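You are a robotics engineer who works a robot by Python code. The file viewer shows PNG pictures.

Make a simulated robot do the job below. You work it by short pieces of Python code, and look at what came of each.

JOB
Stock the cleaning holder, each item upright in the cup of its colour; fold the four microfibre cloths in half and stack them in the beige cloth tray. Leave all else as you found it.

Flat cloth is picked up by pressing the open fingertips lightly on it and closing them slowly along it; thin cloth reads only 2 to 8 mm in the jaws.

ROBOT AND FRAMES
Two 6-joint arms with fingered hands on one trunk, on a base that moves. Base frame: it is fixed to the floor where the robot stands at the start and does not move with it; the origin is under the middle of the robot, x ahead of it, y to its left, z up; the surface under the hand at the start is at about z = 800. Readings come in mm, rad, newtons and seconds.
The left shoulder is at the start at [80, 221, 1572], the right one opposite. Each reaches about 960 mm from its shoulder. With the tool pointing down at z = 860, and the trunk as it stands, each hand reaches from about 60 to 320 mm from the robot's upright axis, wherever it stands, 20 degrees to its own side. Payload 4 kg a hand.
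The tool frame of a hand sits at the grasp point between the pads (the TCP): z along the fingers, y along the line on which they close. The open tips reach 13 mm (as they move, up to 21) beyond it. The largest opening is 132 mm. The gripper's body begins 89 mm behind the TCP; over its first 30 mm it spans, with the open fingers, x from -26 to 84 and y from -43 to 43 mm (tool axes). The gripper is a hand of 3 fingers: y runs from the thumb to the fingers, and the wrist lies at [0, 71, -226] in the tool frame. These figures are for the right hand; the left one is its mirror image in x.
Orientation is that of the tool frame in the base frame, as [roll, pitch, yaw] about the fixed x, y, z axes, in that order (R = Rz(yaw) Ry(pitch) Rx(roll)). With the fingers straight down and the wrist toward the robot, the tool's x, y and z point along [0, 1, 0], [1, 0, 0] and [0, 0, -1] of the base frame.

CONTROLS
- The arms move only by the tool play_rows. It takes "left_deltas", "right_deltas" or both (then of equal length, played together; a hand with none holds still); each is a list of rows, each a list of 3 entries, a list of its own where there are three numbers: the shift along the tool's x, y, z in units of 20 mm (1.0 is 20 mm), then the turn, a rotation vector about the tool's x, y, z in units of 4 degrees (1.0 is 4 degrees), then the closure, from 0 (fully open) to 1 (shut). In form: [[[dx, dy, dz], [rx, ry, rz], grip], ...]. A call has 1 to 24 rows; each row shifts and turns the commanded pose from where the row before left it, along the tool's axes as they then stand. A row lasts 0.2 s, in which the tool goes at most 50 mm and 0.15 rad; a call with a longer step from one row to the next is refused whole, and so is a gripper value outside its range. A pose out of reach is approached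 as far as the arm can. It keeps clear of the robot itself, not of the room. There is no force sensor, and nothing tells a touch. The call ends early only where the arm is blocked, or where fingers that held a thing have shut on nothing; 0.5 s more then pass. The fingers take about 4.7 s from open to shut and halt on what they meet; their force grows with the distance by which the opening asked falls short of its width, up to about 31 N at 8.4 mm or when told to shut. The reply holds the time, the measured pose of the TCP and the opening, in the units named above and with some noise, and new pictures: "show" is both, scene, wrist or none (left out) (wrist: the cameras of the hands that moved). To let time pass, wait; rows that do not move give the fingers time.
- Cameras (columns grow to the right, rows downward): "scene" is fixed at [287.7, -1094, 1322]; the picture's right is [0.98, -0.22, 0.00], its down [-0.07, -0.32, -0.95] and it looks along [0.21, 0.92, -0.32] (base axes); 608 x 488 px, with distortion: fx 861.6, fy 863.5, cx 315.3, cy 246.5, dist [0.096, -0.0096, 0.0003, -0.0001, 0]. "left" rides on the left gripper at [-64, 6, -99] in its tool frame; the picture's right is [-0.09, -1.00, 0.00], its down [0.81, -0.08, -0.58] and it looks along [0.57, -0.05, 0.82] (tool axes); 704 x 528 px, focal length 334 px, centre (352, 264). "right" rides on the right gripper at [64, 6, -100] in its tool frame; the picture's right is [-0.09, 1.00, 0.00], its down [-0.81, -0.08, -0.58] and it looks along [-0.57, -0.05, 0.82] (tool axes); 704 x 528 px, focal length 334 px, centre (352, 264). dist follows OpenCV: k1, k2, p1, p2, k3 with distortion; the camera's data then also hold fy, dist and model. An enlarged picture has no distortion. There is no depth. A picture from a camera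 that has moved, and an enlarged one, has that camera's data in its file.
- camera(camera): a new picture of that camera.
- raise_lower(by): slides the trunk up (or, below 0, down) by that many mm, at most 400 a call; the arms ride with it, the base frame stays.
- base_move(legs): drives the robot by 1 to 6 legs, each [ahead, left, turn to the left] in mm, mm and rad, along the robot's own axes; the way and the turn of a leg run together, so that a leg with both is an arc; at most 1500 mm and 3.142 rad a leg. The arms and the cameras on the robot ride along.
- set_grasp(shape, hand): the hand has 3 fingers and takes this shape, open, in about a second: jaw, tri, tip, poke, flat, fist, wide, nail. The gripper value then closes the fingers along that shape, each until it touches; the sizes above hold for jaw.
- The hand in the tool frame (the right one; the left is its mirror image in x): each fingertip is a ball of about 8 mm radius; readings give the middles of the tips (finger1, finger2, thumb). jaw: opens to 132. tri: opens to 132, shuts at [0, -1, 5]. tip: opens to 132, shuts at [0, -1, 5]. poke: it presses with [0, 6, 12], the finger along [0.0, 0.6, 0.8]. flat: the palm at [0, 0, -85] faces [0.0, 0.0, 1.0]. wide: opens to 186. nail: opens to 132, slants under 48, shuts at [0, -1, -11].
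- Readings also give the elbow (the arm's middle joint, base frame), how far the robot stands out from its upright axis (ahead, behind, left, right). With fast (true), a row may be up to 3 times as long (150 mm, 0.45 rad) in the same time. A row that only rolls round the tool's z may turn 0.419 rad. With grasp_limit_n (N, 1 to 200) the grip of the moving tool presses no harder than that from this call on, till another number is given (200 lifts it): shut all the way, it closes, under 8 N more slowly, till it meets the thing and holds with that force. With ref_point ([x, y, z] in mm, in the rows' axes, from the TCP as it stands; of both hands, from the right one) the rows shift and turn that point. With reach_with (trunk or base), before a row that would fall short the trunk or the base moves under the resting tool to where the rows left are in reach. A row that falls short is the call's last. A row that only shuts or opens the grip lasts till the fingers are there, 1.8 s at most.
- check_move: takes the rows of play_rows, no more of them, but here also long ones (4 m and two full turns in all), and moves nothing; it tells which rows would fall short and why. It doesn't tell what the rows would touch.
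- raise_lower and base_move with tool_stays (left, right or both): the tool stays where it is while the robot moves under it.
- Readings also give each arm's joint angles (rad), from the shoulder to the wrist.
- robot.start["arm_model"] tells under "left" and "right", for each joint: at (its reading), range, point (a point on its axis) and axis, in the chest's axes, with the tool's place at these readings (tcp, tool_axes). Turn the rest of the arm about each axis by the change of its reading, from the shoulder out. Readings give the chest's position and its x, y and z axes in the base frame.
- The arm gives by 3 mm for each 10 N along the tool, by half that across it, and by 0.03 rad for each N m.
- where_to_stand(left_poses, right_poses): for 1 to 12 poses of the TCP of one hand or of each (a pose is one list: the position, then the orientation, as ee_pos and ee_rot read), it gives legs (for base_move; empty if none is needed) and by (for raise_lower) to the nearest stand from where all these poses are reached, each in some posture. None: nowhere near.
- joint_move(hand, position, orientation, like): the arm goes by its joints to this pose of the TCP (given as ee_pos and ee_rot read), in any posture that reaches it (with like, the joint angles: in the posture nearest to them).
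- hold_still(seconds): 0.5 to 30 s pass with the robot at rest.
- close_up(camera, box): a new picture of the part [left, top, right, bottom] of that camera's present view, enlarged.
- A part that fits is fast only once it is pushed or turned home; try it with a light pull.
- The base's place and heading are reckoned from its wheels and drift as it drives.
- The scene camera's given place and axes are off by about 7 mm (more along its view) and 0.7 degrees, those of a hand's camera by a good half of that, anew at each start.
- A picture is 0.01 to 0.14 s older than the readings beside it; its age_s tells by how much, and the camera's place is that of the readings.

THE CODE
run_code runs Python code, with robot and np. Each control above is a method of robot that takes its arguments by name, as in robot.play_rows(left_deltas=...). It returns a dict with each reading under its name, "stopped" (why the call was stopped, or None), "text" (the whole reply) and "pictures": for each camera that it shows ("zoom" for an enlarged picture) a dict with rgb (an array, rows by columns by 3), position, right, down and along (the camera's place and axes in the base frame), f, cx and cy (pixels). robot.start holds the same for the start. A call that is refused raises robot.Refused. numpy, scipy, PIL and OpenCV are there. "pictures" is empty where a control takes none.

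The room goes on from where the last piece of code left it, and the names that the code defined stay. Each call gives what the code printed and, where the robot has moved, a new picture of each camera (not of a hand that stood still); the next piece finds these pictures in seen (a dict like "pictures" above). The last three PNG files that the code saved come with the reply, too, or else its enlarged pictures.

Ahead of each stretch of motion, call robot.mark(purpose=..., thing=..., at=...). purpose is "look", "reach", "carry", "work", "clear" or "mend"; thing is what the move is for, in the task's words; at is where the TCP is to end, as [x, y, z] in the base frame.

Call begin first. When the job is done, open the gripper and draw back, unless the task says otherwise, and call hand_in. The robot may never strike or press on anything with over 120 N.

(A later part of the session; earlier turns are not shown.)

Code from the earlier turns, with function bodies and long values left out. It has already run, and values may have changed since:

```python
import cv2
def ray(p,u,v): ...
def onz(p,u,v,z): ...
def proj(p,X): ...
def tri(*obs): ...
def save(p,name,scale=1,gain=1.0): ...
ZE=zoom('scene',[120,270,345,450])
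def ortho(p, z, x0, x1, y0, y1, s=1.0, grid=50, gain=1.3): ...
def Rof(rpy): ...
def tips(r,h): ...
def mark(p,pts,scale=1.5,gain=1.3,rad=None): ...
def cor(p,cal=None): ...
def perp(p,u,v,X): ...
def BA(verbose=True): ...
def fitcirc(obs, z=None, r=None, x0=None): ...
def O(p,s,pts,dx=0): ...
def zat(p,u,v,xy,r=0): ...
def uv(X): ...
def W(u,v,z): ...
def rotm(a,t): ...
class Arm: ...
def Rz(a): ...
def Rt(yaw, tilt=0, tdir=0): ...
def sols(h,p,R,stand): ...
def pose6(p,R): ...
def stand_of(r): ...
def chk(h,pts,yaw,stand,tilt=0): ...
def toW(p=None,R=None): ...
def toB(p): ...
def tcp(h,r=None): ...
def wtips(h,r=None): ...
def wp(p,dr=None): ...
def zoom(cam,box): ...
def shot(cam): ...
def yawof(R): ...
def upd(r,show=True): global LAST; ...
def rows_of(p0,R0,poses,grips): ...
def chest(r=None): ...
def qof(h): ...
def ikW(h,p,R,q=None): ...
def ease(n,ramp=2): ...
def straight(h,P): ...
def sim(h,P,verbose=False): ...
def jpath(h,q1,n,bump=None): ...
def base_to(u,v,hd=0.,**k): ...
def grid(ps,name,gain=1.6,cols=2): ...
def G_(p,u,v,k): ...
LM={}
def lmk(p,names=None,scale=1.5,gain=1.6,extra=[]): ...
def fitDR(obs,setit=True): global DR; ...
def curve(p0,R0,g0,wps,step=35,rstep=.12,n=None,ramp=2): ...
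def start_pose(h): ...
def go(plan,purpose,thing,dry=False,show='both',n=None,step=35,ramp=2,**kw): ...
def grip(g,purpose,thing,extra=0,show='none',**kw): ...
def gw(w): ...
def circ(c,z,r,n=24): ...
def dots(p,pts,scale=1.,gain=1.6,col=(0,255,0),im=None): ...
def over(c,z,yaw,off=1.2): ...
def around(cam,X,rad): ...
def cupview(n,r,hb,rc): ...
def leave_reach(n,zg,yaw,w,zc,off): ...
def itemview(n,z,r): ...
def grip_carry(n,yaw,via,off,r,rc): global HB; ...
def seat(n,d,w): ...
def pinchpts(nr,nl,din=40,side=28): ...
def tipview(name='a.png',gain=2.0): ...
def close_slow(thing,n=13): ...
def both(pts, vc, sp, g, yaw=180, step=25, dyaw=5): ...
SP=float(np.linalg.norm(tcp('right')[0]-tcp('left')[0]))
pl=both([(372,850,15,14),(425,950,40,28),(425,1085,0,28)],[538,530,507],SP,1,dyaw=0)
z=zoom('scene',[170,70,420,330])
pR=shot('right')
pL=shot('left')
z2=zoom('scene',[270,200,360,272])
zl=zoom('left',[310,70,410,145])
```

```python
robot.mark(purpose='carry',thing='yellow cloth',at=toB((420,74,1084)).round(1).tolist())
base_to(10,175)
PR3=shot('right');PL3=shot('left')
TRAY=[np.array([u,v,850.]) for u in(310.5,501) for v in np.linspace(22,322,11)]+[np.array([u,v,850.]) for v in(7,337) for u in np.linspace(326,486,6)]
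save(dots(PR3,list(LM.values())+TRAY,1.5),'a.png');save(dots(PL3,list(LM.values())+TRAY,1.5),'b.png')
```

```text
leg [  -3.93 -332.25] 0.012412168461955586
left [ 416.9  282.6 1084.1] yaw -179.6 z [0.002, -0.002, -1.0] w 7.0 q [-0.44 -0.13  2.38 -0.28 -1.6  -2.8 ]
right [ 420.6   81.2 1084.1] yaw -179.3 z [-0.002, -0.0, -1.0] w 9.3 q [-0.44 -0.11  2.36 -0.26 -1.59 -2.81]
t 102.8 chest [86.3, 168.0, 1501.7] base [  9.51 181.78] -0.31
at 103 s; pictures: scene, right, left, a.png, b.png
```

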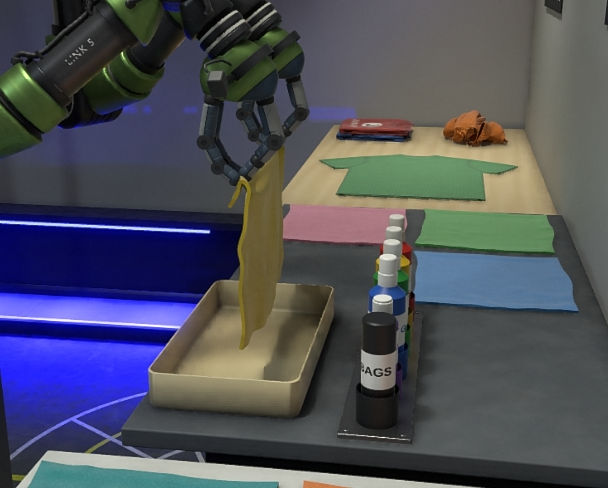

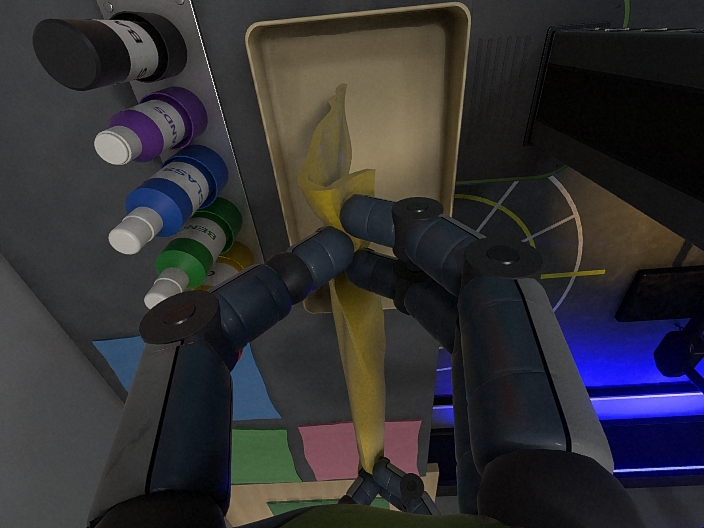

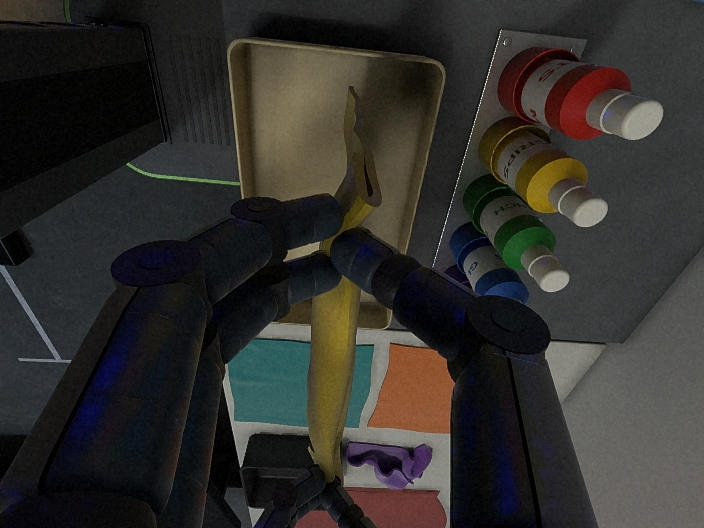

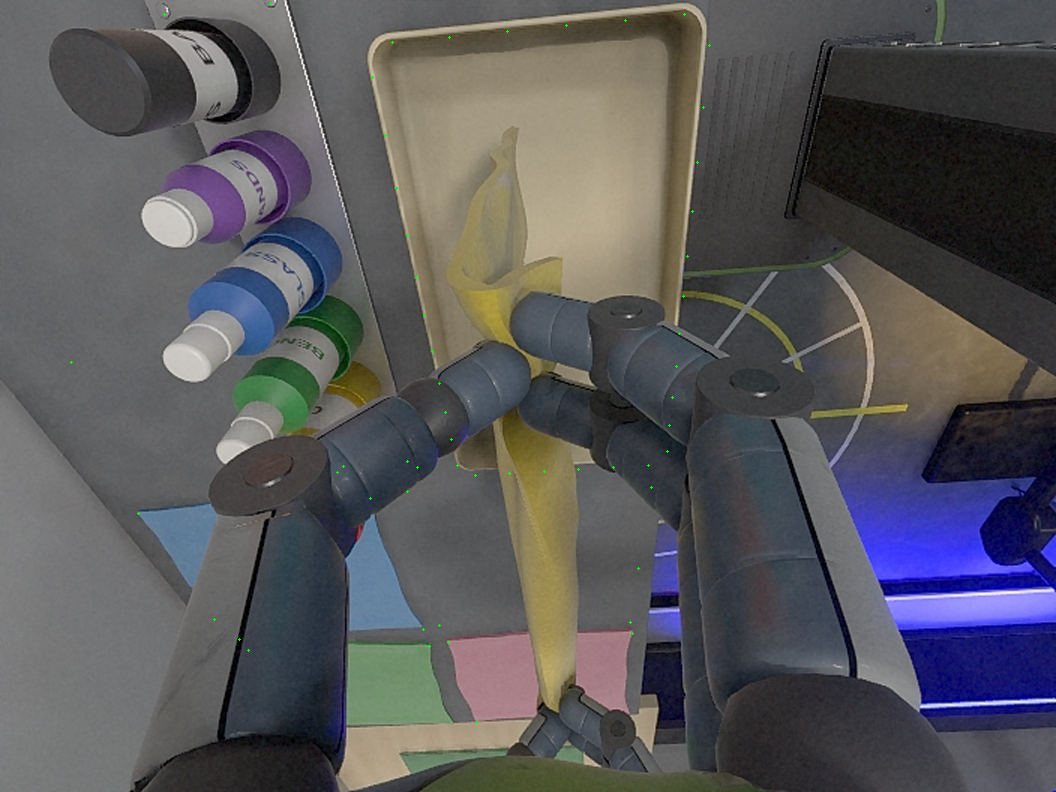

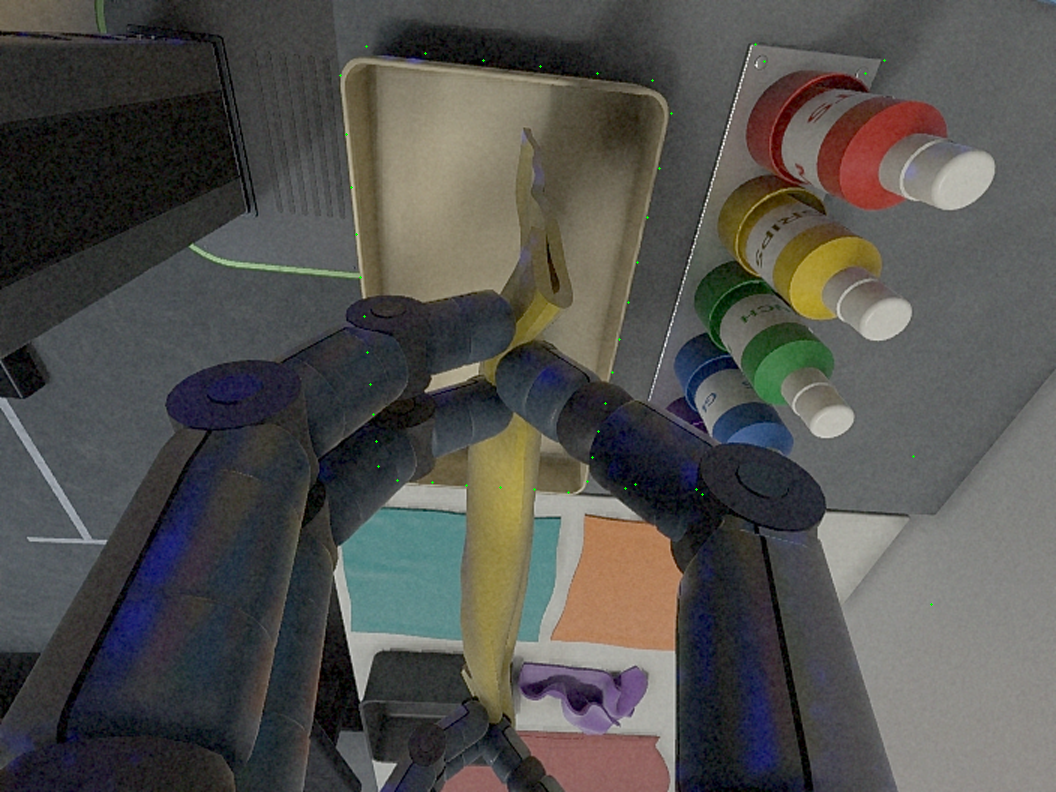

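```python
fitDR([(PR3,165/1.5,9/1.5,LM['screwB']),(PR3,271/1.5,1/1.5,LM['screwA']),(PR3,140/1.5,511/1.5,LM['blu_fr']),(PR3,630/1.5,631/1.5,LM['pnk_nr']),(PR3,447/1.5,641/1.5,LM['pnk_fr']),
 (PL3,761/1.5,62/1.5,LM['screwC']),(PL3,752/1.5,44/1.5,LM['plC']),(PL3,880/1.5,59/1.5,LM['plD'])])
for zz in(848,850,852):
    print(zz,'R',[onz(wp(PR3),u/1.5,v/1.5,zz)[:2].round(1).tolist() for u,v in[(400,32),(680,4),(369,65),(418,300),(707,35),(686,270)]])
    print(zz,'L',[onz(wp(PL3),u/1.5,v/1.5,zz)[:2].round(1).tolist() for u,v in[(368,57),(640,88),(668,110),(622,330),(341,85),(360,280)]])
    print(zz,'S',[onz(wp(ZE),u/1.5,v/1.5,zz)[:2].round(1).tolist() for u,v in[(150,419),(690,459),(728,440),(866,85),(830,64),(420,42),(380,52),(116,400)]])
print(tcp('right')[0],tcp('left')[0])
```

```text
DR [-4.4  -6.15] 0.17 res [1.1  0.72 1.96 2.48 0.27 0.52 0.33 1.35]
848 R [[482.5, 3.8], [329.5, 3.2], [503.4, 17.4], [504.7, 161.6], [313.2, 18.0], [310.6, 154.1]]
848 L [[327.8, 331.9], [482.0, 332.7], [500.9, 323.5], [504.1, 178.7], [311.4, 316.8], [311.6, 199.0]]
848 S [[325.7, 10.5], [492.0, 9.9], [500.9, 23.7], [501.1, 321.5], [484.3, 341.6], [322.3, 341.1], [309.8, 327.9], [311.2, 21.3]]
850 R [[482.1, 3.8], [330.0, 3.2], [502.9, 17.4], [504.1, 160.8], [313.8, 18.0], [311.2, 153.3]]
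850 L [[328.4, 331.9], [481.6, 332.8], [500.4, 323.7], [503.6, 179.7], [312.0, 317.0], [312.2, 199.8]]
850 S [[327.2, 6.7], [492.8, 6.1], [501.7, 19.8], [501.8, 316.4], [485.1, 336.4], [323.8, 335.9], [311.3, 322.7], [312.7, 17.4]]
852 R [[481.7, 3.9], [330.5, 3.3], [502.4, 17.4], [503.6, 159.9], [314.4, 18.0], [311.8, 152.4]]
852 L [[328.9, 332.0], [481.2, 332.9], [499.9, 323.8], [503.1, 180.6], [312.6, 317.2], [312.9, 200.7]]
852 S [[328.6, 2.8], [493.5, 2.2], [502.4, 15.9], [502.5, 311.2], [485.9, 331.1], [325.2, 330.7], [312.8, 317.6], [314.2, 13.5]]
[ 422.26   81.77 1084.1 ] [ 418.13  283.16 1084.1 ]
at 103 s; pictures: none, as the robot has not moved
```

```python
def both(pts,vc,sp,g,step=25,dyaw=0):
    # pts: (u,z,lean,blend[,step]); lean: tool z toward the robot
    out={}
    for h,s in(('right',-1),('left',1)):
        out[h]=[(np.array([p[0],(vc[i] if np.ndim(vc) else vc)+s*sp/2,p[1]]),Rt(180+s*dyaw,p[2],180),g[i] if np.ndim(g) else g,p[3],p[4] if len(p)>4 else step) for i,p in enumerate(pts)]
    return out
pl=both([(335,1058,6,14,25),(328,1027,8,5,12),(372,1005,8,10,14),(462,918,8,0,16)],168,SP,1,dyaw=2)
C=go(pl,'work','yellow cloth',dry=True)
print([ (round(p[0]),round(p[2])) for p,R in C['right'][0]])
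```

```text
right rows 20 bad [] margin 0.11
left rows 20 bad [] margin 0.14
[(416, 1082), (401, 1078), (378, 1071), (354, 1064), (336, 1054), (332, 1044), (329, 1033), (334, 1024), (347, 1018), (359, 1011), (371, 1005), (383, 994), (395, 983), (406, 972), (418, 961), (429, 950), (440, 939), (452, 928), (459, 921), (462, 918)]
at 103 s; pictures: scene
```

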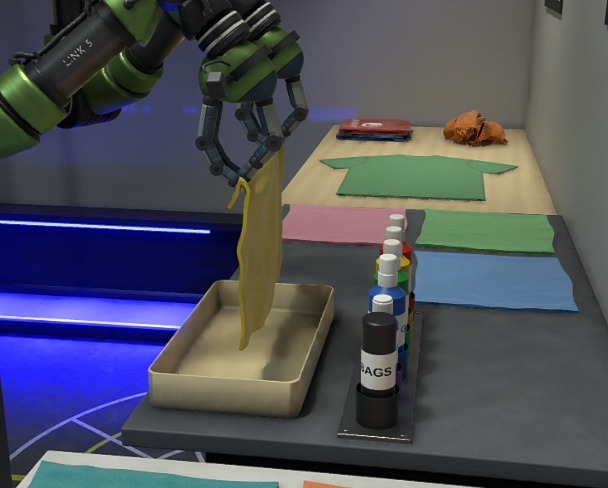

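```python
go(pl,'work','yellow cloth',show='none')
def trayview(zz=808,name='a.png'):
    global VS,VR,VL
    VS=zoom('scene',[130,215,390,423]);VR=shot('right');VL=shot('left')
    a=cv2.resize(VS['rgb'],None,fx=1.25,fy=1.25,interpolation=cv2.INTER_CUBIC)
    save(a,name,1.2,1.2)
    o=np.hstack([ortho(wp(VL),zz,295,520,165,345,3,20,1.7),ortho(wp(VR),zz,295,520,-10,170,3,20,1.7)]);save(o,'b.png')
trayview()
```

```text
left [461.2 265.8 918.1] yaw -178.0 z [-0.137, 0.002, -0.991] w 7.0 q [-0.39 -0.07  1.83 -0.24 -1.25 -2.7 ]
right [462.4  64.8 917.7] yaw 178.0 z [-0.139, 0.002, -0.99] w 9.3 q [-0.33 -0.09  1.84 -0.2  -1.24 -2.77]
t 108.2 chest [85.1, 164.3, 1501.7] base [ 10.97 181.01] -0.2
at 108 s; pictures: scene, right, left, a.png, b.png
```

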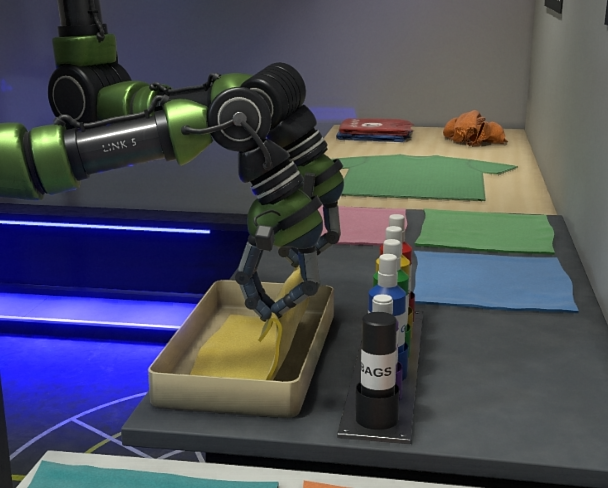

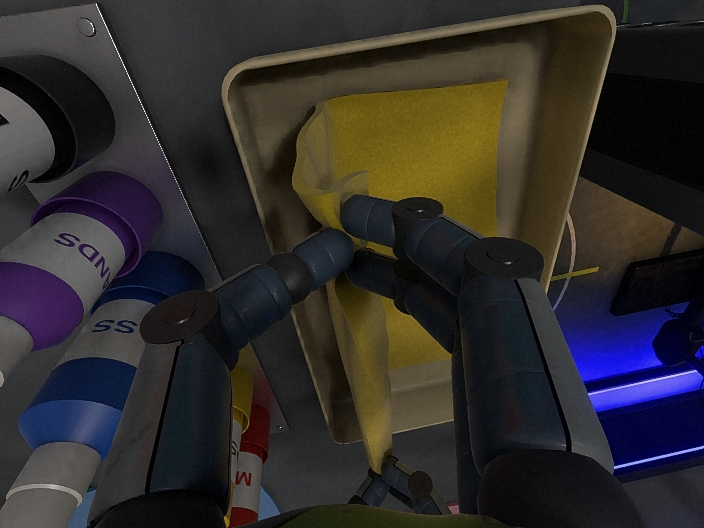

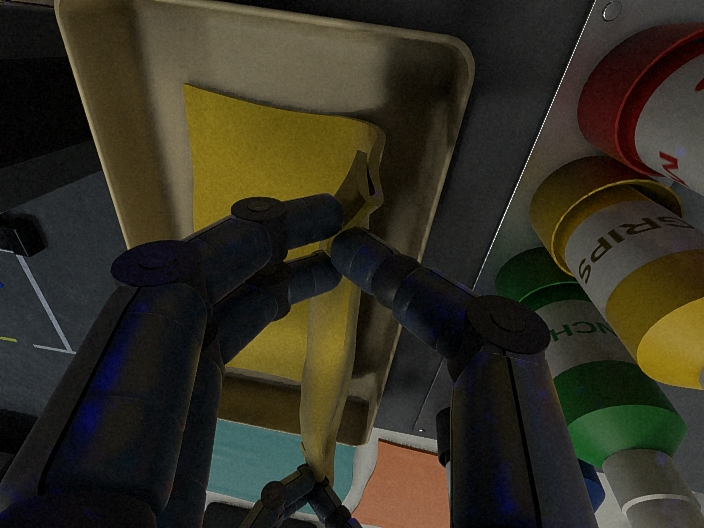

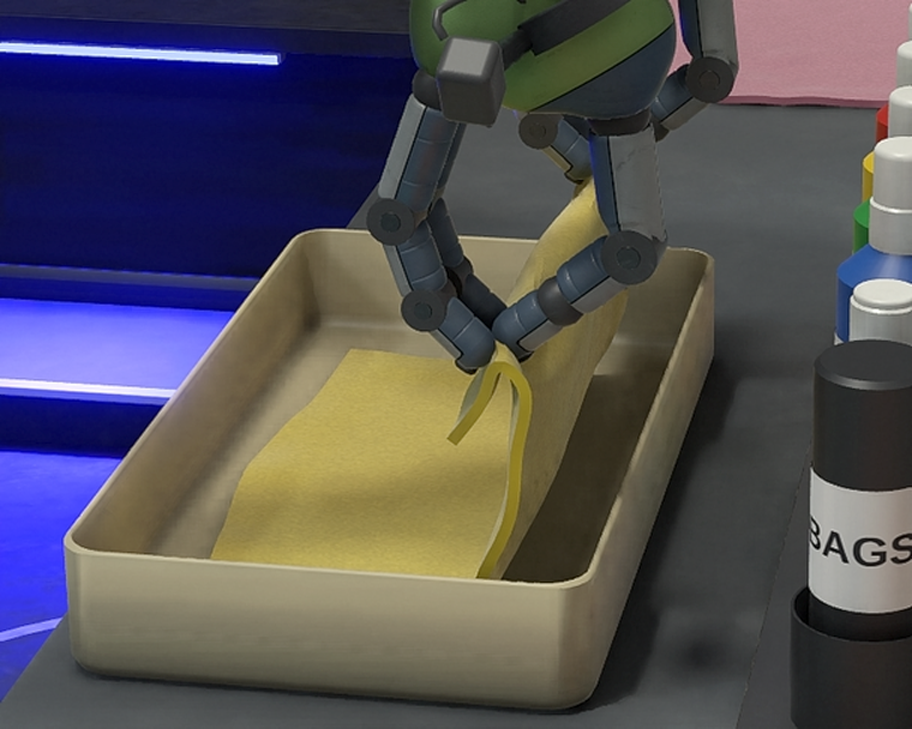

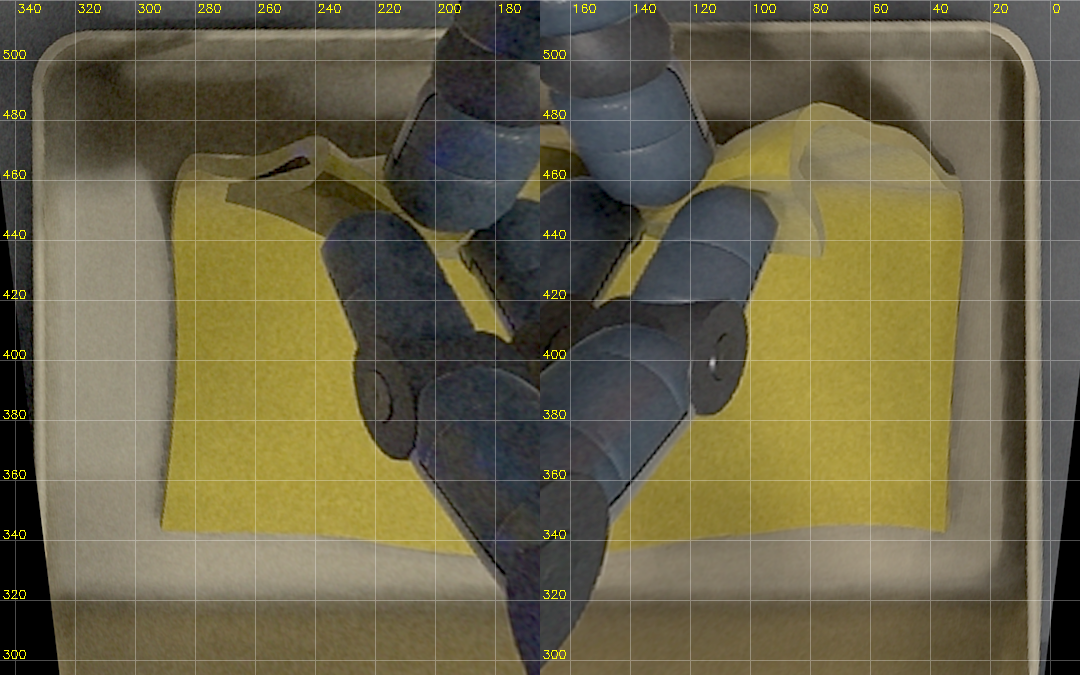

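```python
pl=both([(420,903,12,25,18),(380,875,17,20,18),(358,850,20,0,14)],165,SP,1,dyaw=2)
go(pl,'work','yellow cloth',show='none');trayview()
```

```text
left [357.8 266.1 850.1] yaw -177.9 z [-0.345, -0.002, -0.938] w 7.0 q [-0.45 -0.2   1.76 -0.18 -1.26 -2.63]
right [358.5  64.7 849.6] yaw 177.8 z [-0.341, -0.001, -0.94] w 9.3 q [-0.38 -0.22  1.78 -0.16 -1.25 -2.7 ]
t 110.7 chest [84.4, 164.6, 1501.7] base [ 10.97 181.01] -0.2
at 111 s; pictures: scene, right, left, a.png, b.png
```

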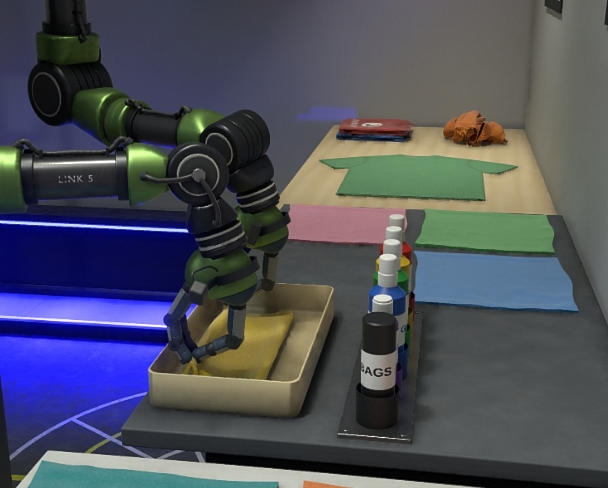

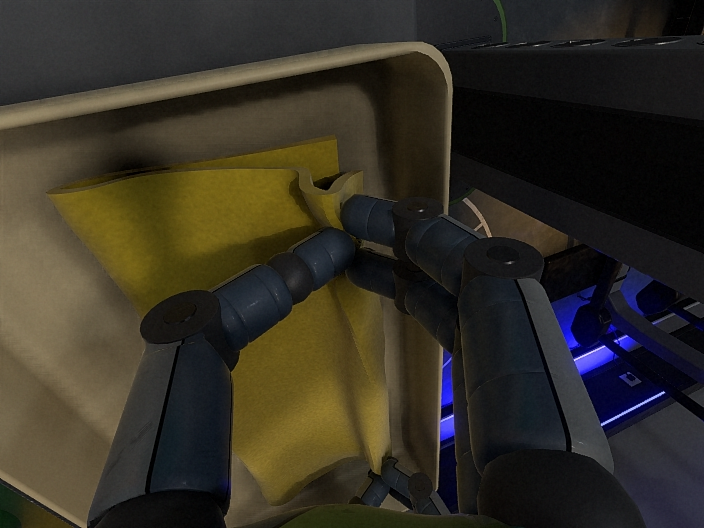

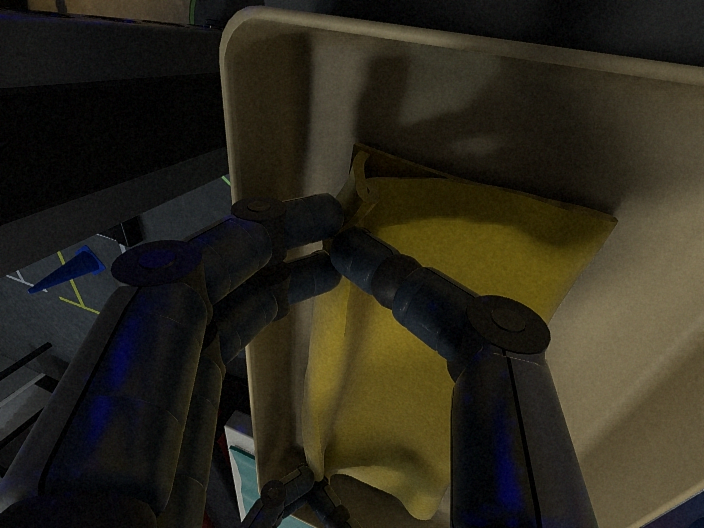

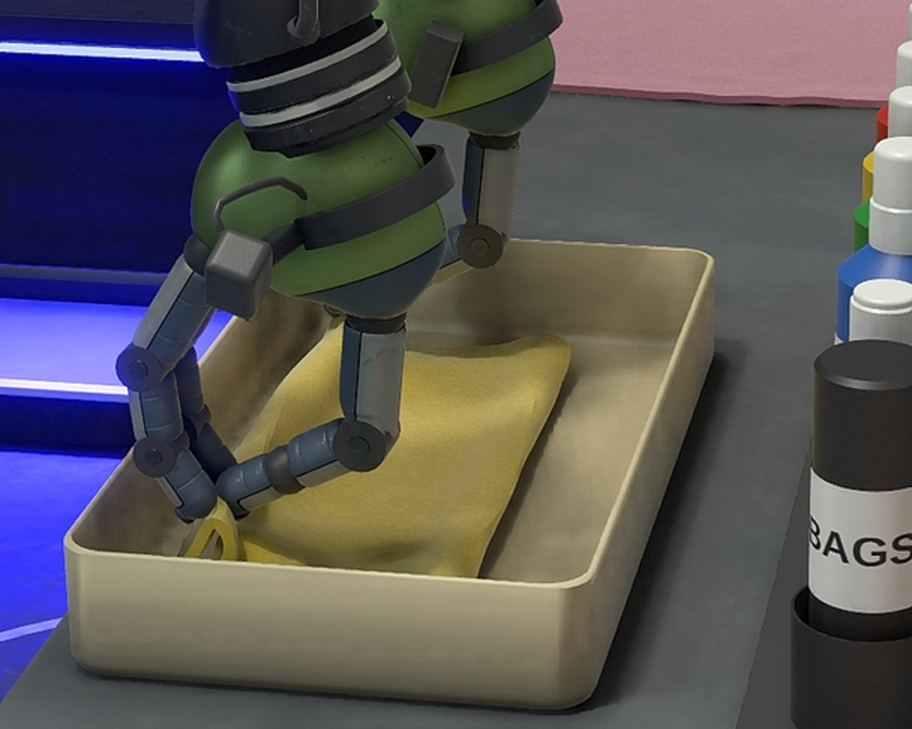

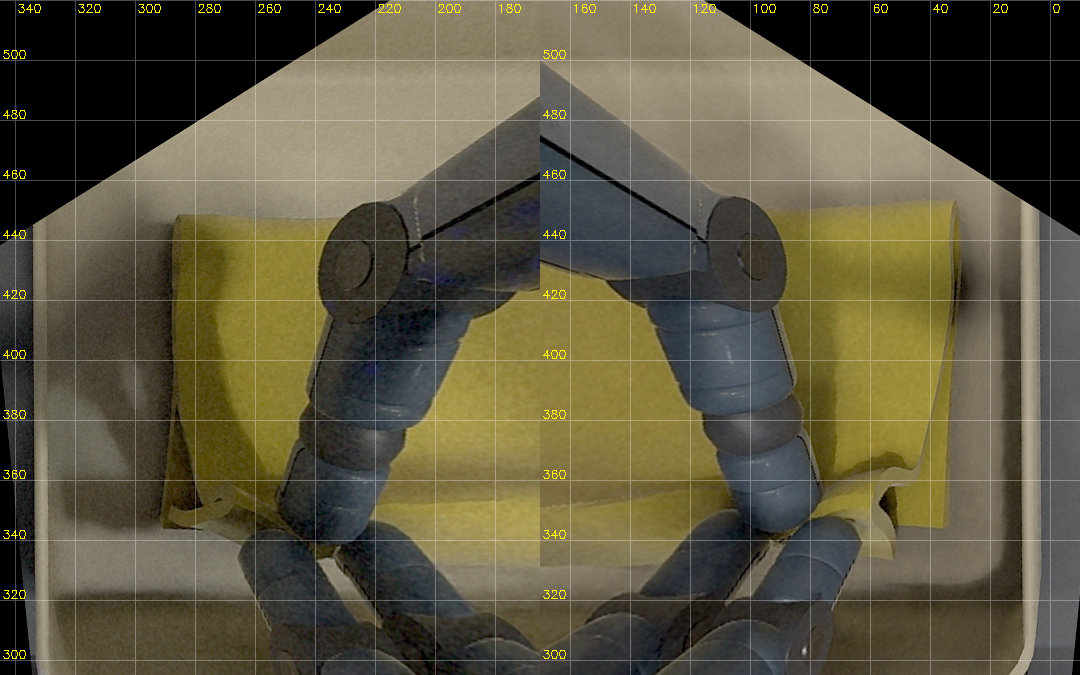

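```python
pl=both([(385,880,17,20,22),(430,903,14,20,22),(471,908,12,0,14),(432,888,14,20,16),(400,853,16,0,14)],165,SP,1,dyaw=2)
go(pl,'mend','yellow cloth',show='none');trayview()
```

```text
left [399.8 266.  853.7] yaw -177.9 z [-0.272, -0.001, -0.962] w 7.0 q [-0.42 -0.14  1.72 -0.2  -1.21 -2.65]
right [399.6  64.5 853.4] yaw 177.9 z [-0.27, -0.002, -0.963] w 9.3 q [-0.36 -0.16  1.74 -0.18 -1.19 -2.72]
t 114.3 chest [84.7, 164.5, 1501.7] base [ 10.97 181.01] -0.2
at 114 s; pictures: scene, right, left, a.png, b.png
```

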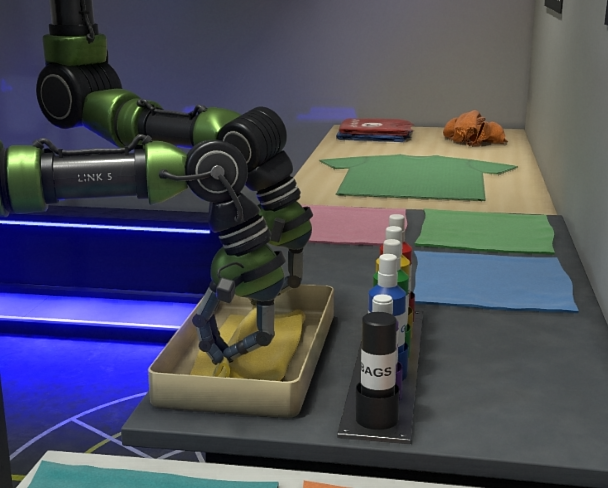

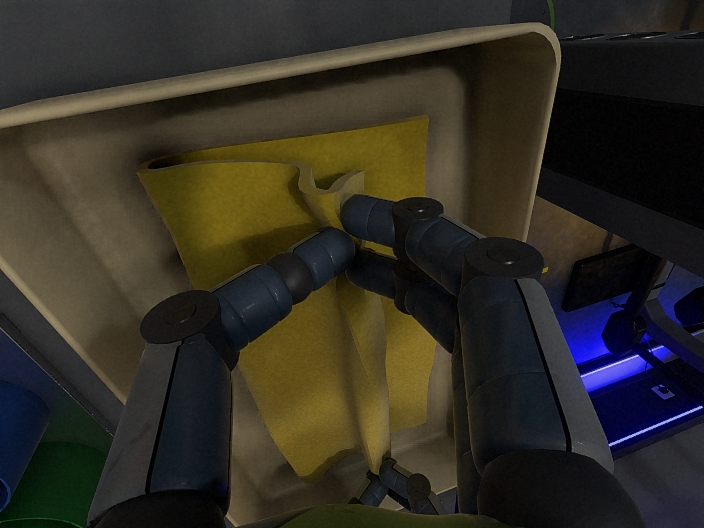

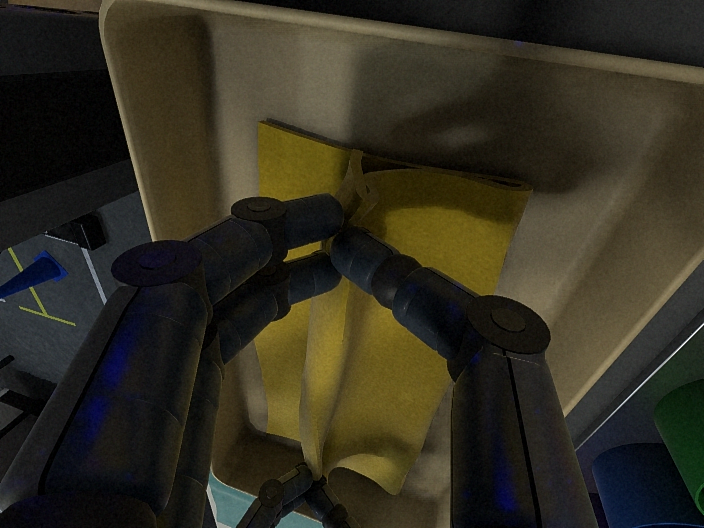

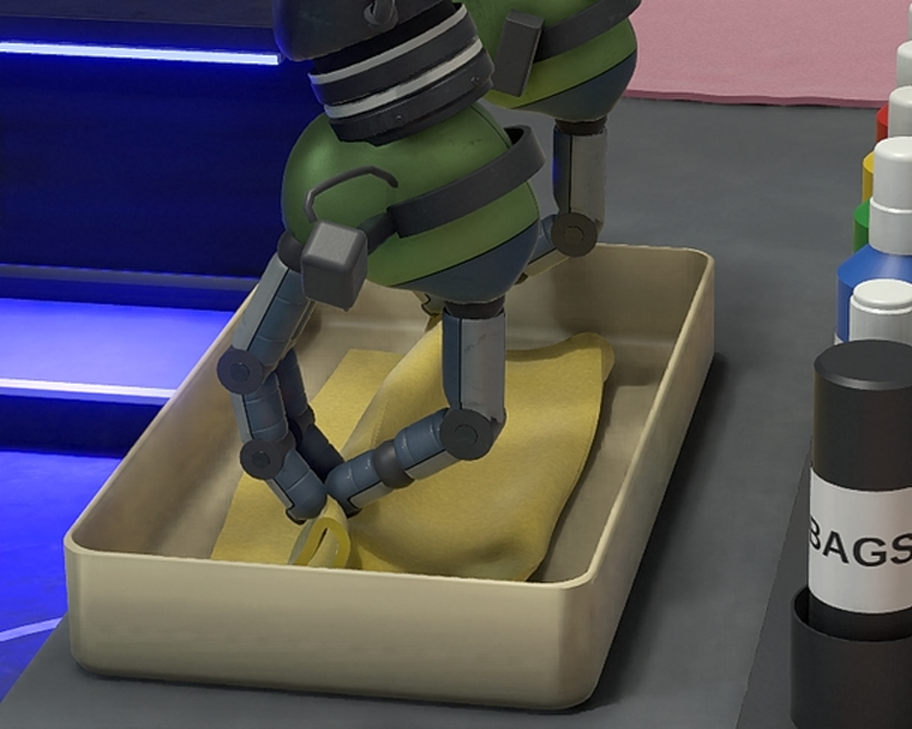

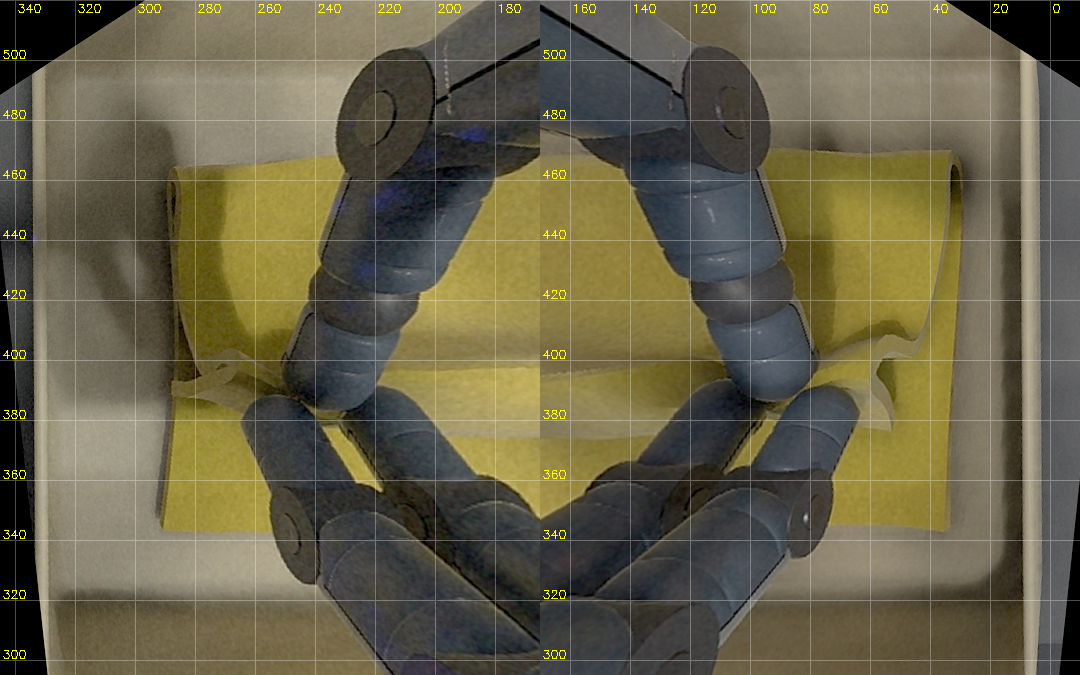

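```python
pl=both([(399,842,16,4,10),(416,833,14,4,10),(415,826,10,0,8)],165,SP,1,dyaw=2)
go(pl,'work','yellow cloth',show='none');trayview()
```

```text
left [415.1 265.5 826.6] yaw -177.8 z [-0.174, 0.004, -0.985] w 7.0 q [-0.43 -0.14  1.64 -0.28 -1.04 -2.58]
right [414.9  65.  826.7] yaw 178.1 z [-0.179, 0.006, -0.984] w 9.3 q [-0.36 -0.17  1.66 -0.22 -1.02 -2.68]
t 116.2 chest [84.1, 164.7, 1501.8] base [ 10.88 180.98] -0.2
at 116 s; pictures: scene, right, left, a.png, b.png
```

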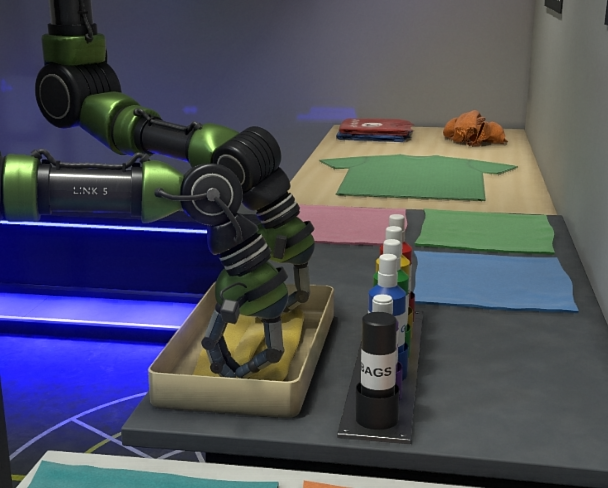

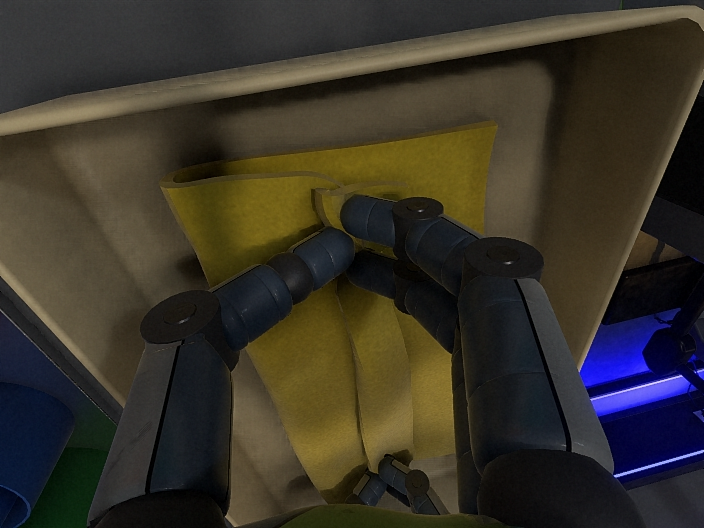

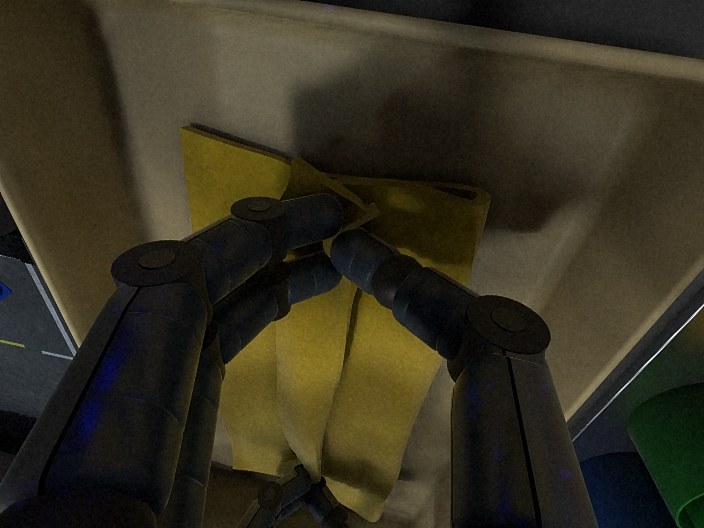

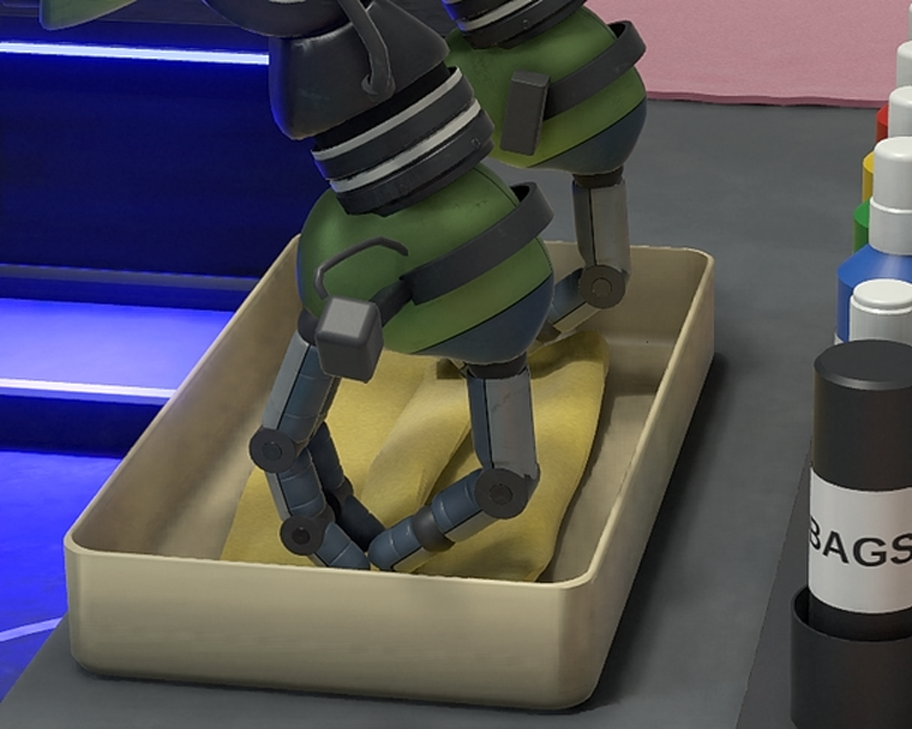

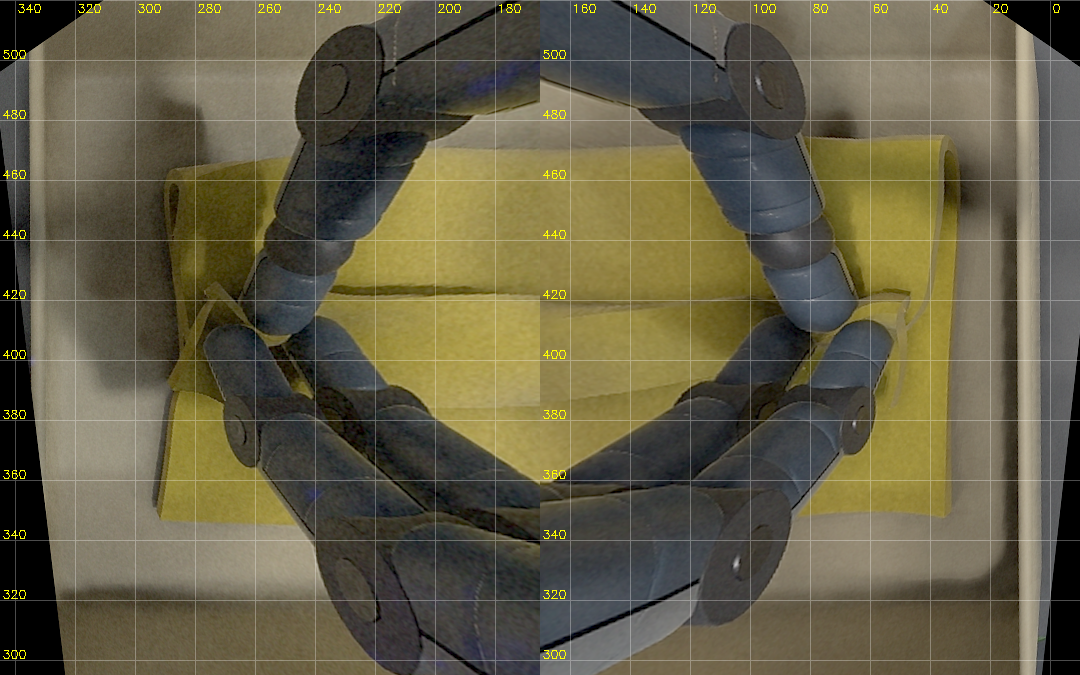

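```python
pl=both([(408,829,10,3,7),(385,829,10,0,7)],163,SP+3,1,dyaw=2)
go(pl,'work','yellow cloth',show='none');trayview()
```

```text
left [385.7 264.5 829.2] yaw -177.9 z [-0.172, 0.001, -0.985] w 7.0 q [-0.48 -0.22  1.71 -0.3  -1.05 -2.53]
right [384.9  61.  827.9] yaw 178.1 z [-0.174, 0.001, -0.985] w 9.3 q [-0.39 -0.25  1.74 -0.25 -1.02 -2.65]
t 118.1 chest [84.2, 164.6, 1501.7] base [ 10.97 181.01] -0.2
at 118 s; pictures: scene, right, left, a.png, b.png
```

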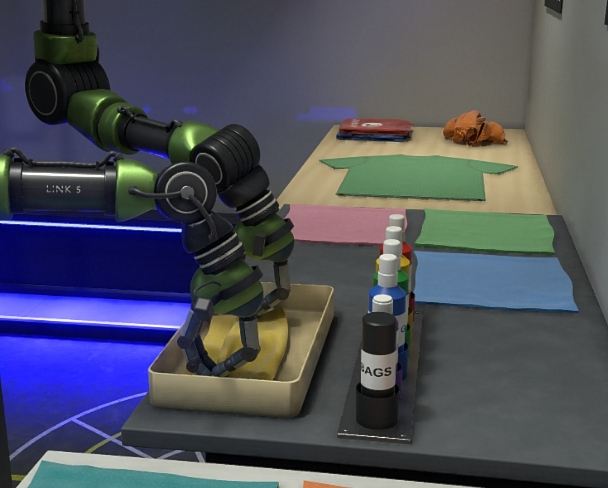

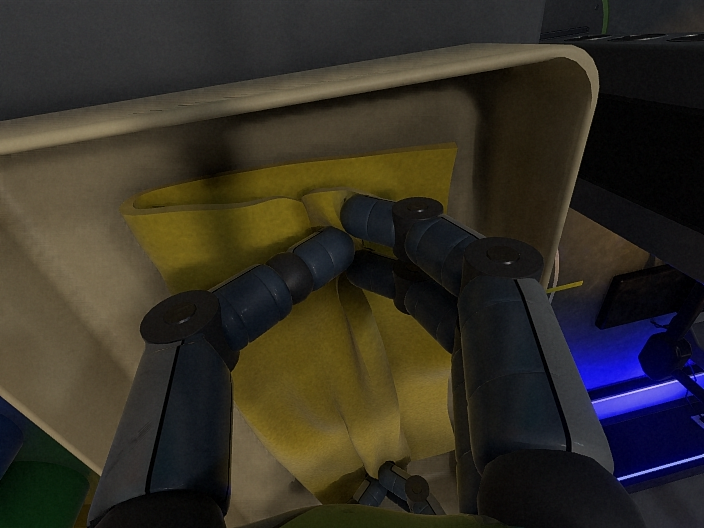

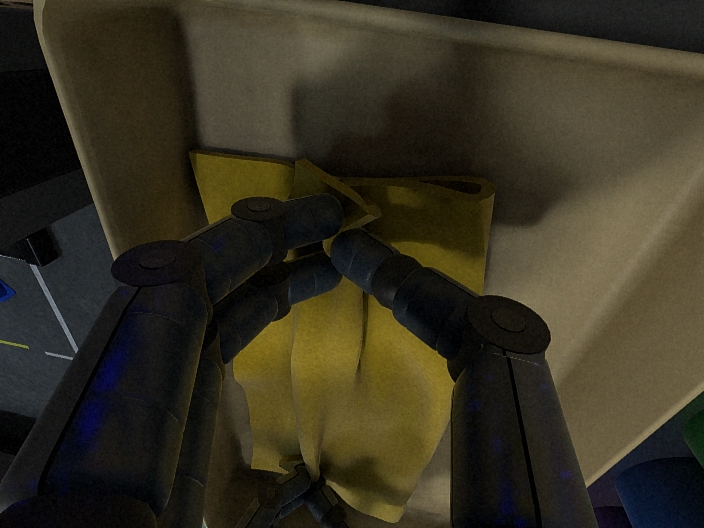

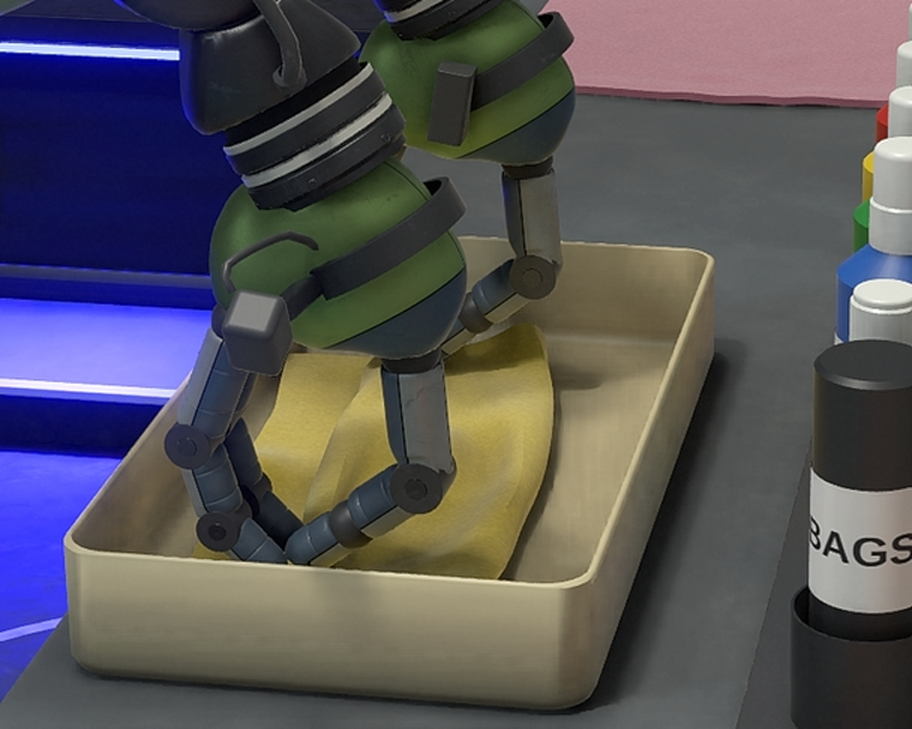

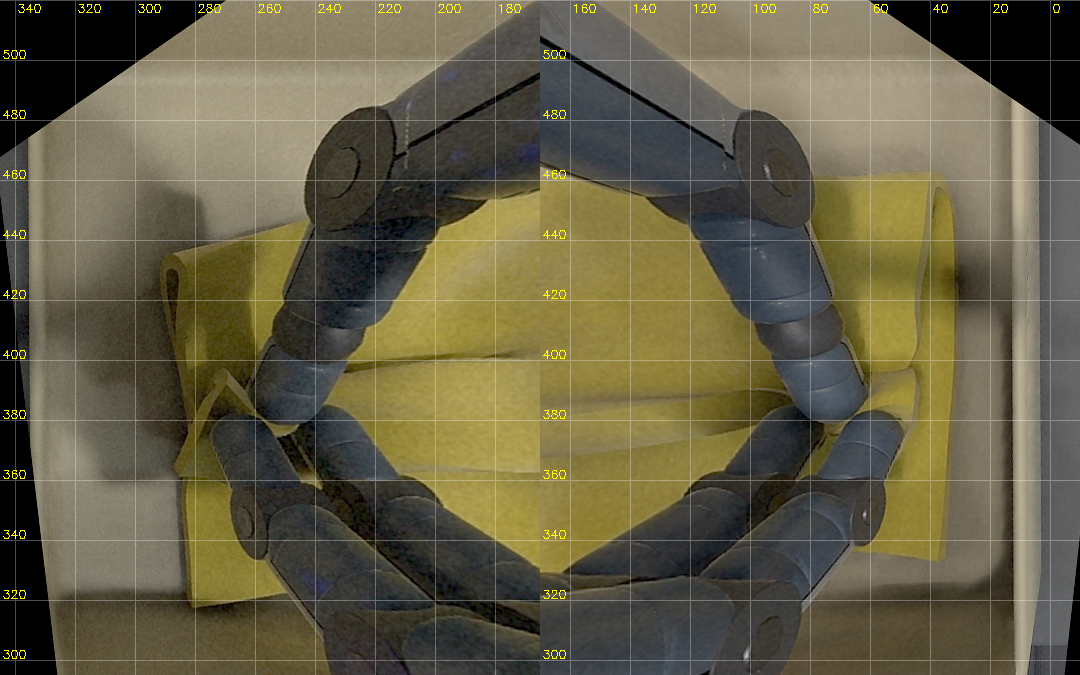

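```python
pl=both([(392,860,8,15,16),(425,930,4,30,28),(425,1088,0,0,30)],[163,166,170],SP,1,dyaw=0)
go(pl,'mend','yellow cloth',show='none')
z=zoom('scene',[150,130,400,420]);save(z,'a.png',1.3,1.2)
```

```text
left [ 425.   271.2 1086.4] yaw 179.9 z [-0.006, -0.002, -1.0] w 7.0 q [-0.45 -0.09  2.35 -0.28 -1.61 -2.8 ]
right [ 424.8   69.  1087.7] yaw 180.0 z [0.0, -0.0, -1.0] w 9.0 q [-0.41 -0.11  2.37 -0.26 -1.6  -2.83]
t 121.3 chest [84.7, 164.4, 1501.7] base [ 10.97 181.01] -0.2
at 121 s; pictures: scene, right, left, a.png
```

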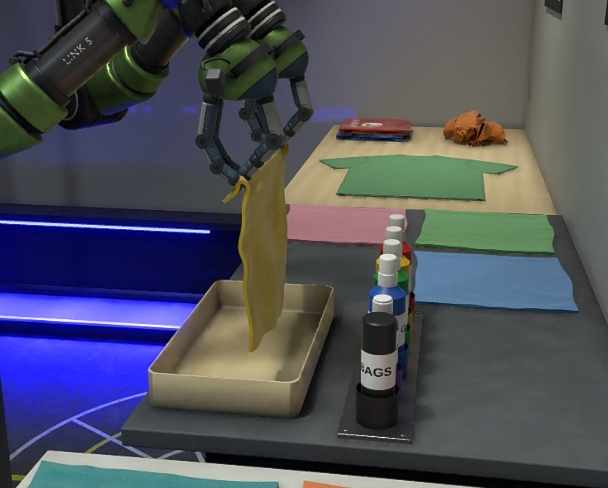

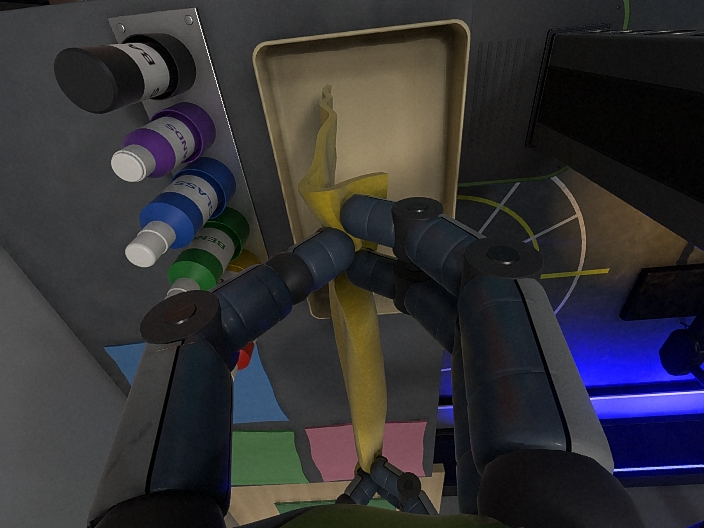

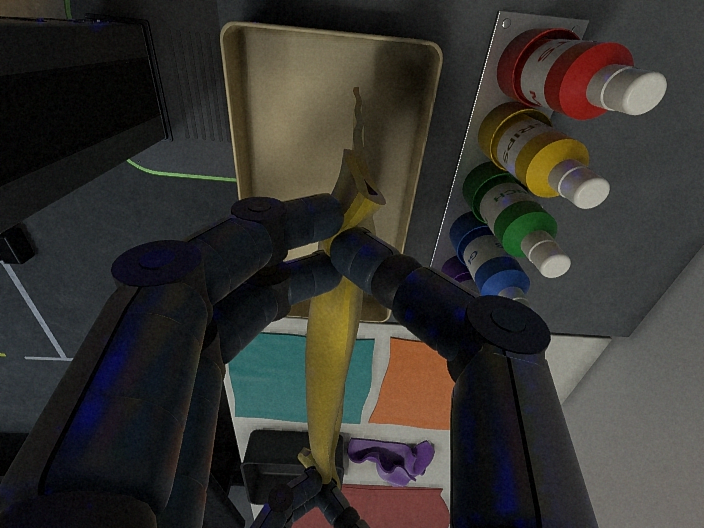

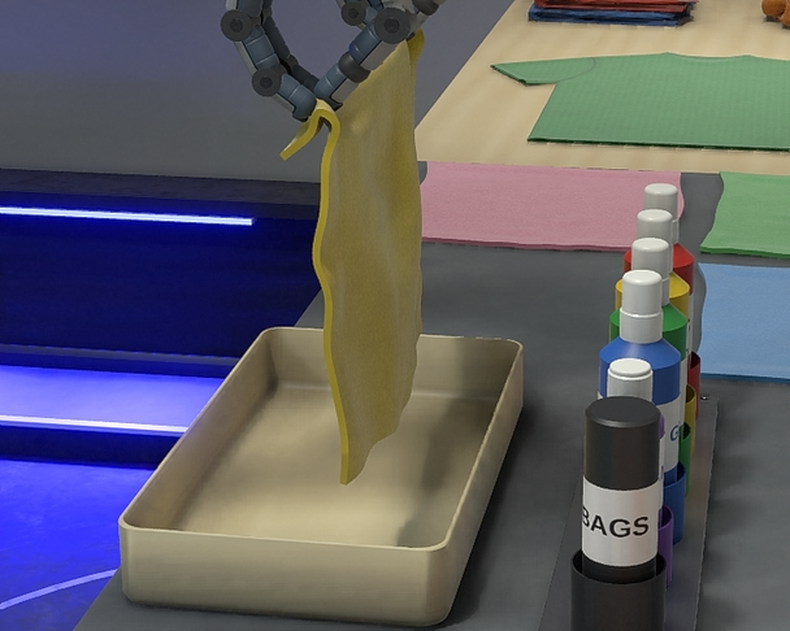

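```python
robot.mark(purpose='mend',thing='yellow cloth',at=toB((430,385,1088)).round(1).tolist())
base_to(20,500)
PR4=shot('right');PL4=shot('left')
save(dots(PR4,list(LM.values())+TRAY,1.5),'a.png');save(dots(PL4,list(LM.values())+TRAY,1.5),'b.png')
```

```text
leg [  8.47 319.  ] 0.0035135221929474825
left [ 434.2  594.4 1086.3] yaw 179.8 z [-0.007, 0.0, -1.0] w 7.0 q [-0.45 -0.09  2.35 -0.28 -1.61 -2.8 ]
right [ 433.9  392.3 1087.5] yaw 179.8 z [-0.002, 0.002, -1.0] w 9.0 q [-0.41 -0.11  2.37 -0.26 -1.61 -2.83]
t 123.8 chest [211.9, 461.1, 1501.7] base [ 18.57 500.16] -0.26
at 124 s; pictures: scene, right, left, a.png, b.png
```

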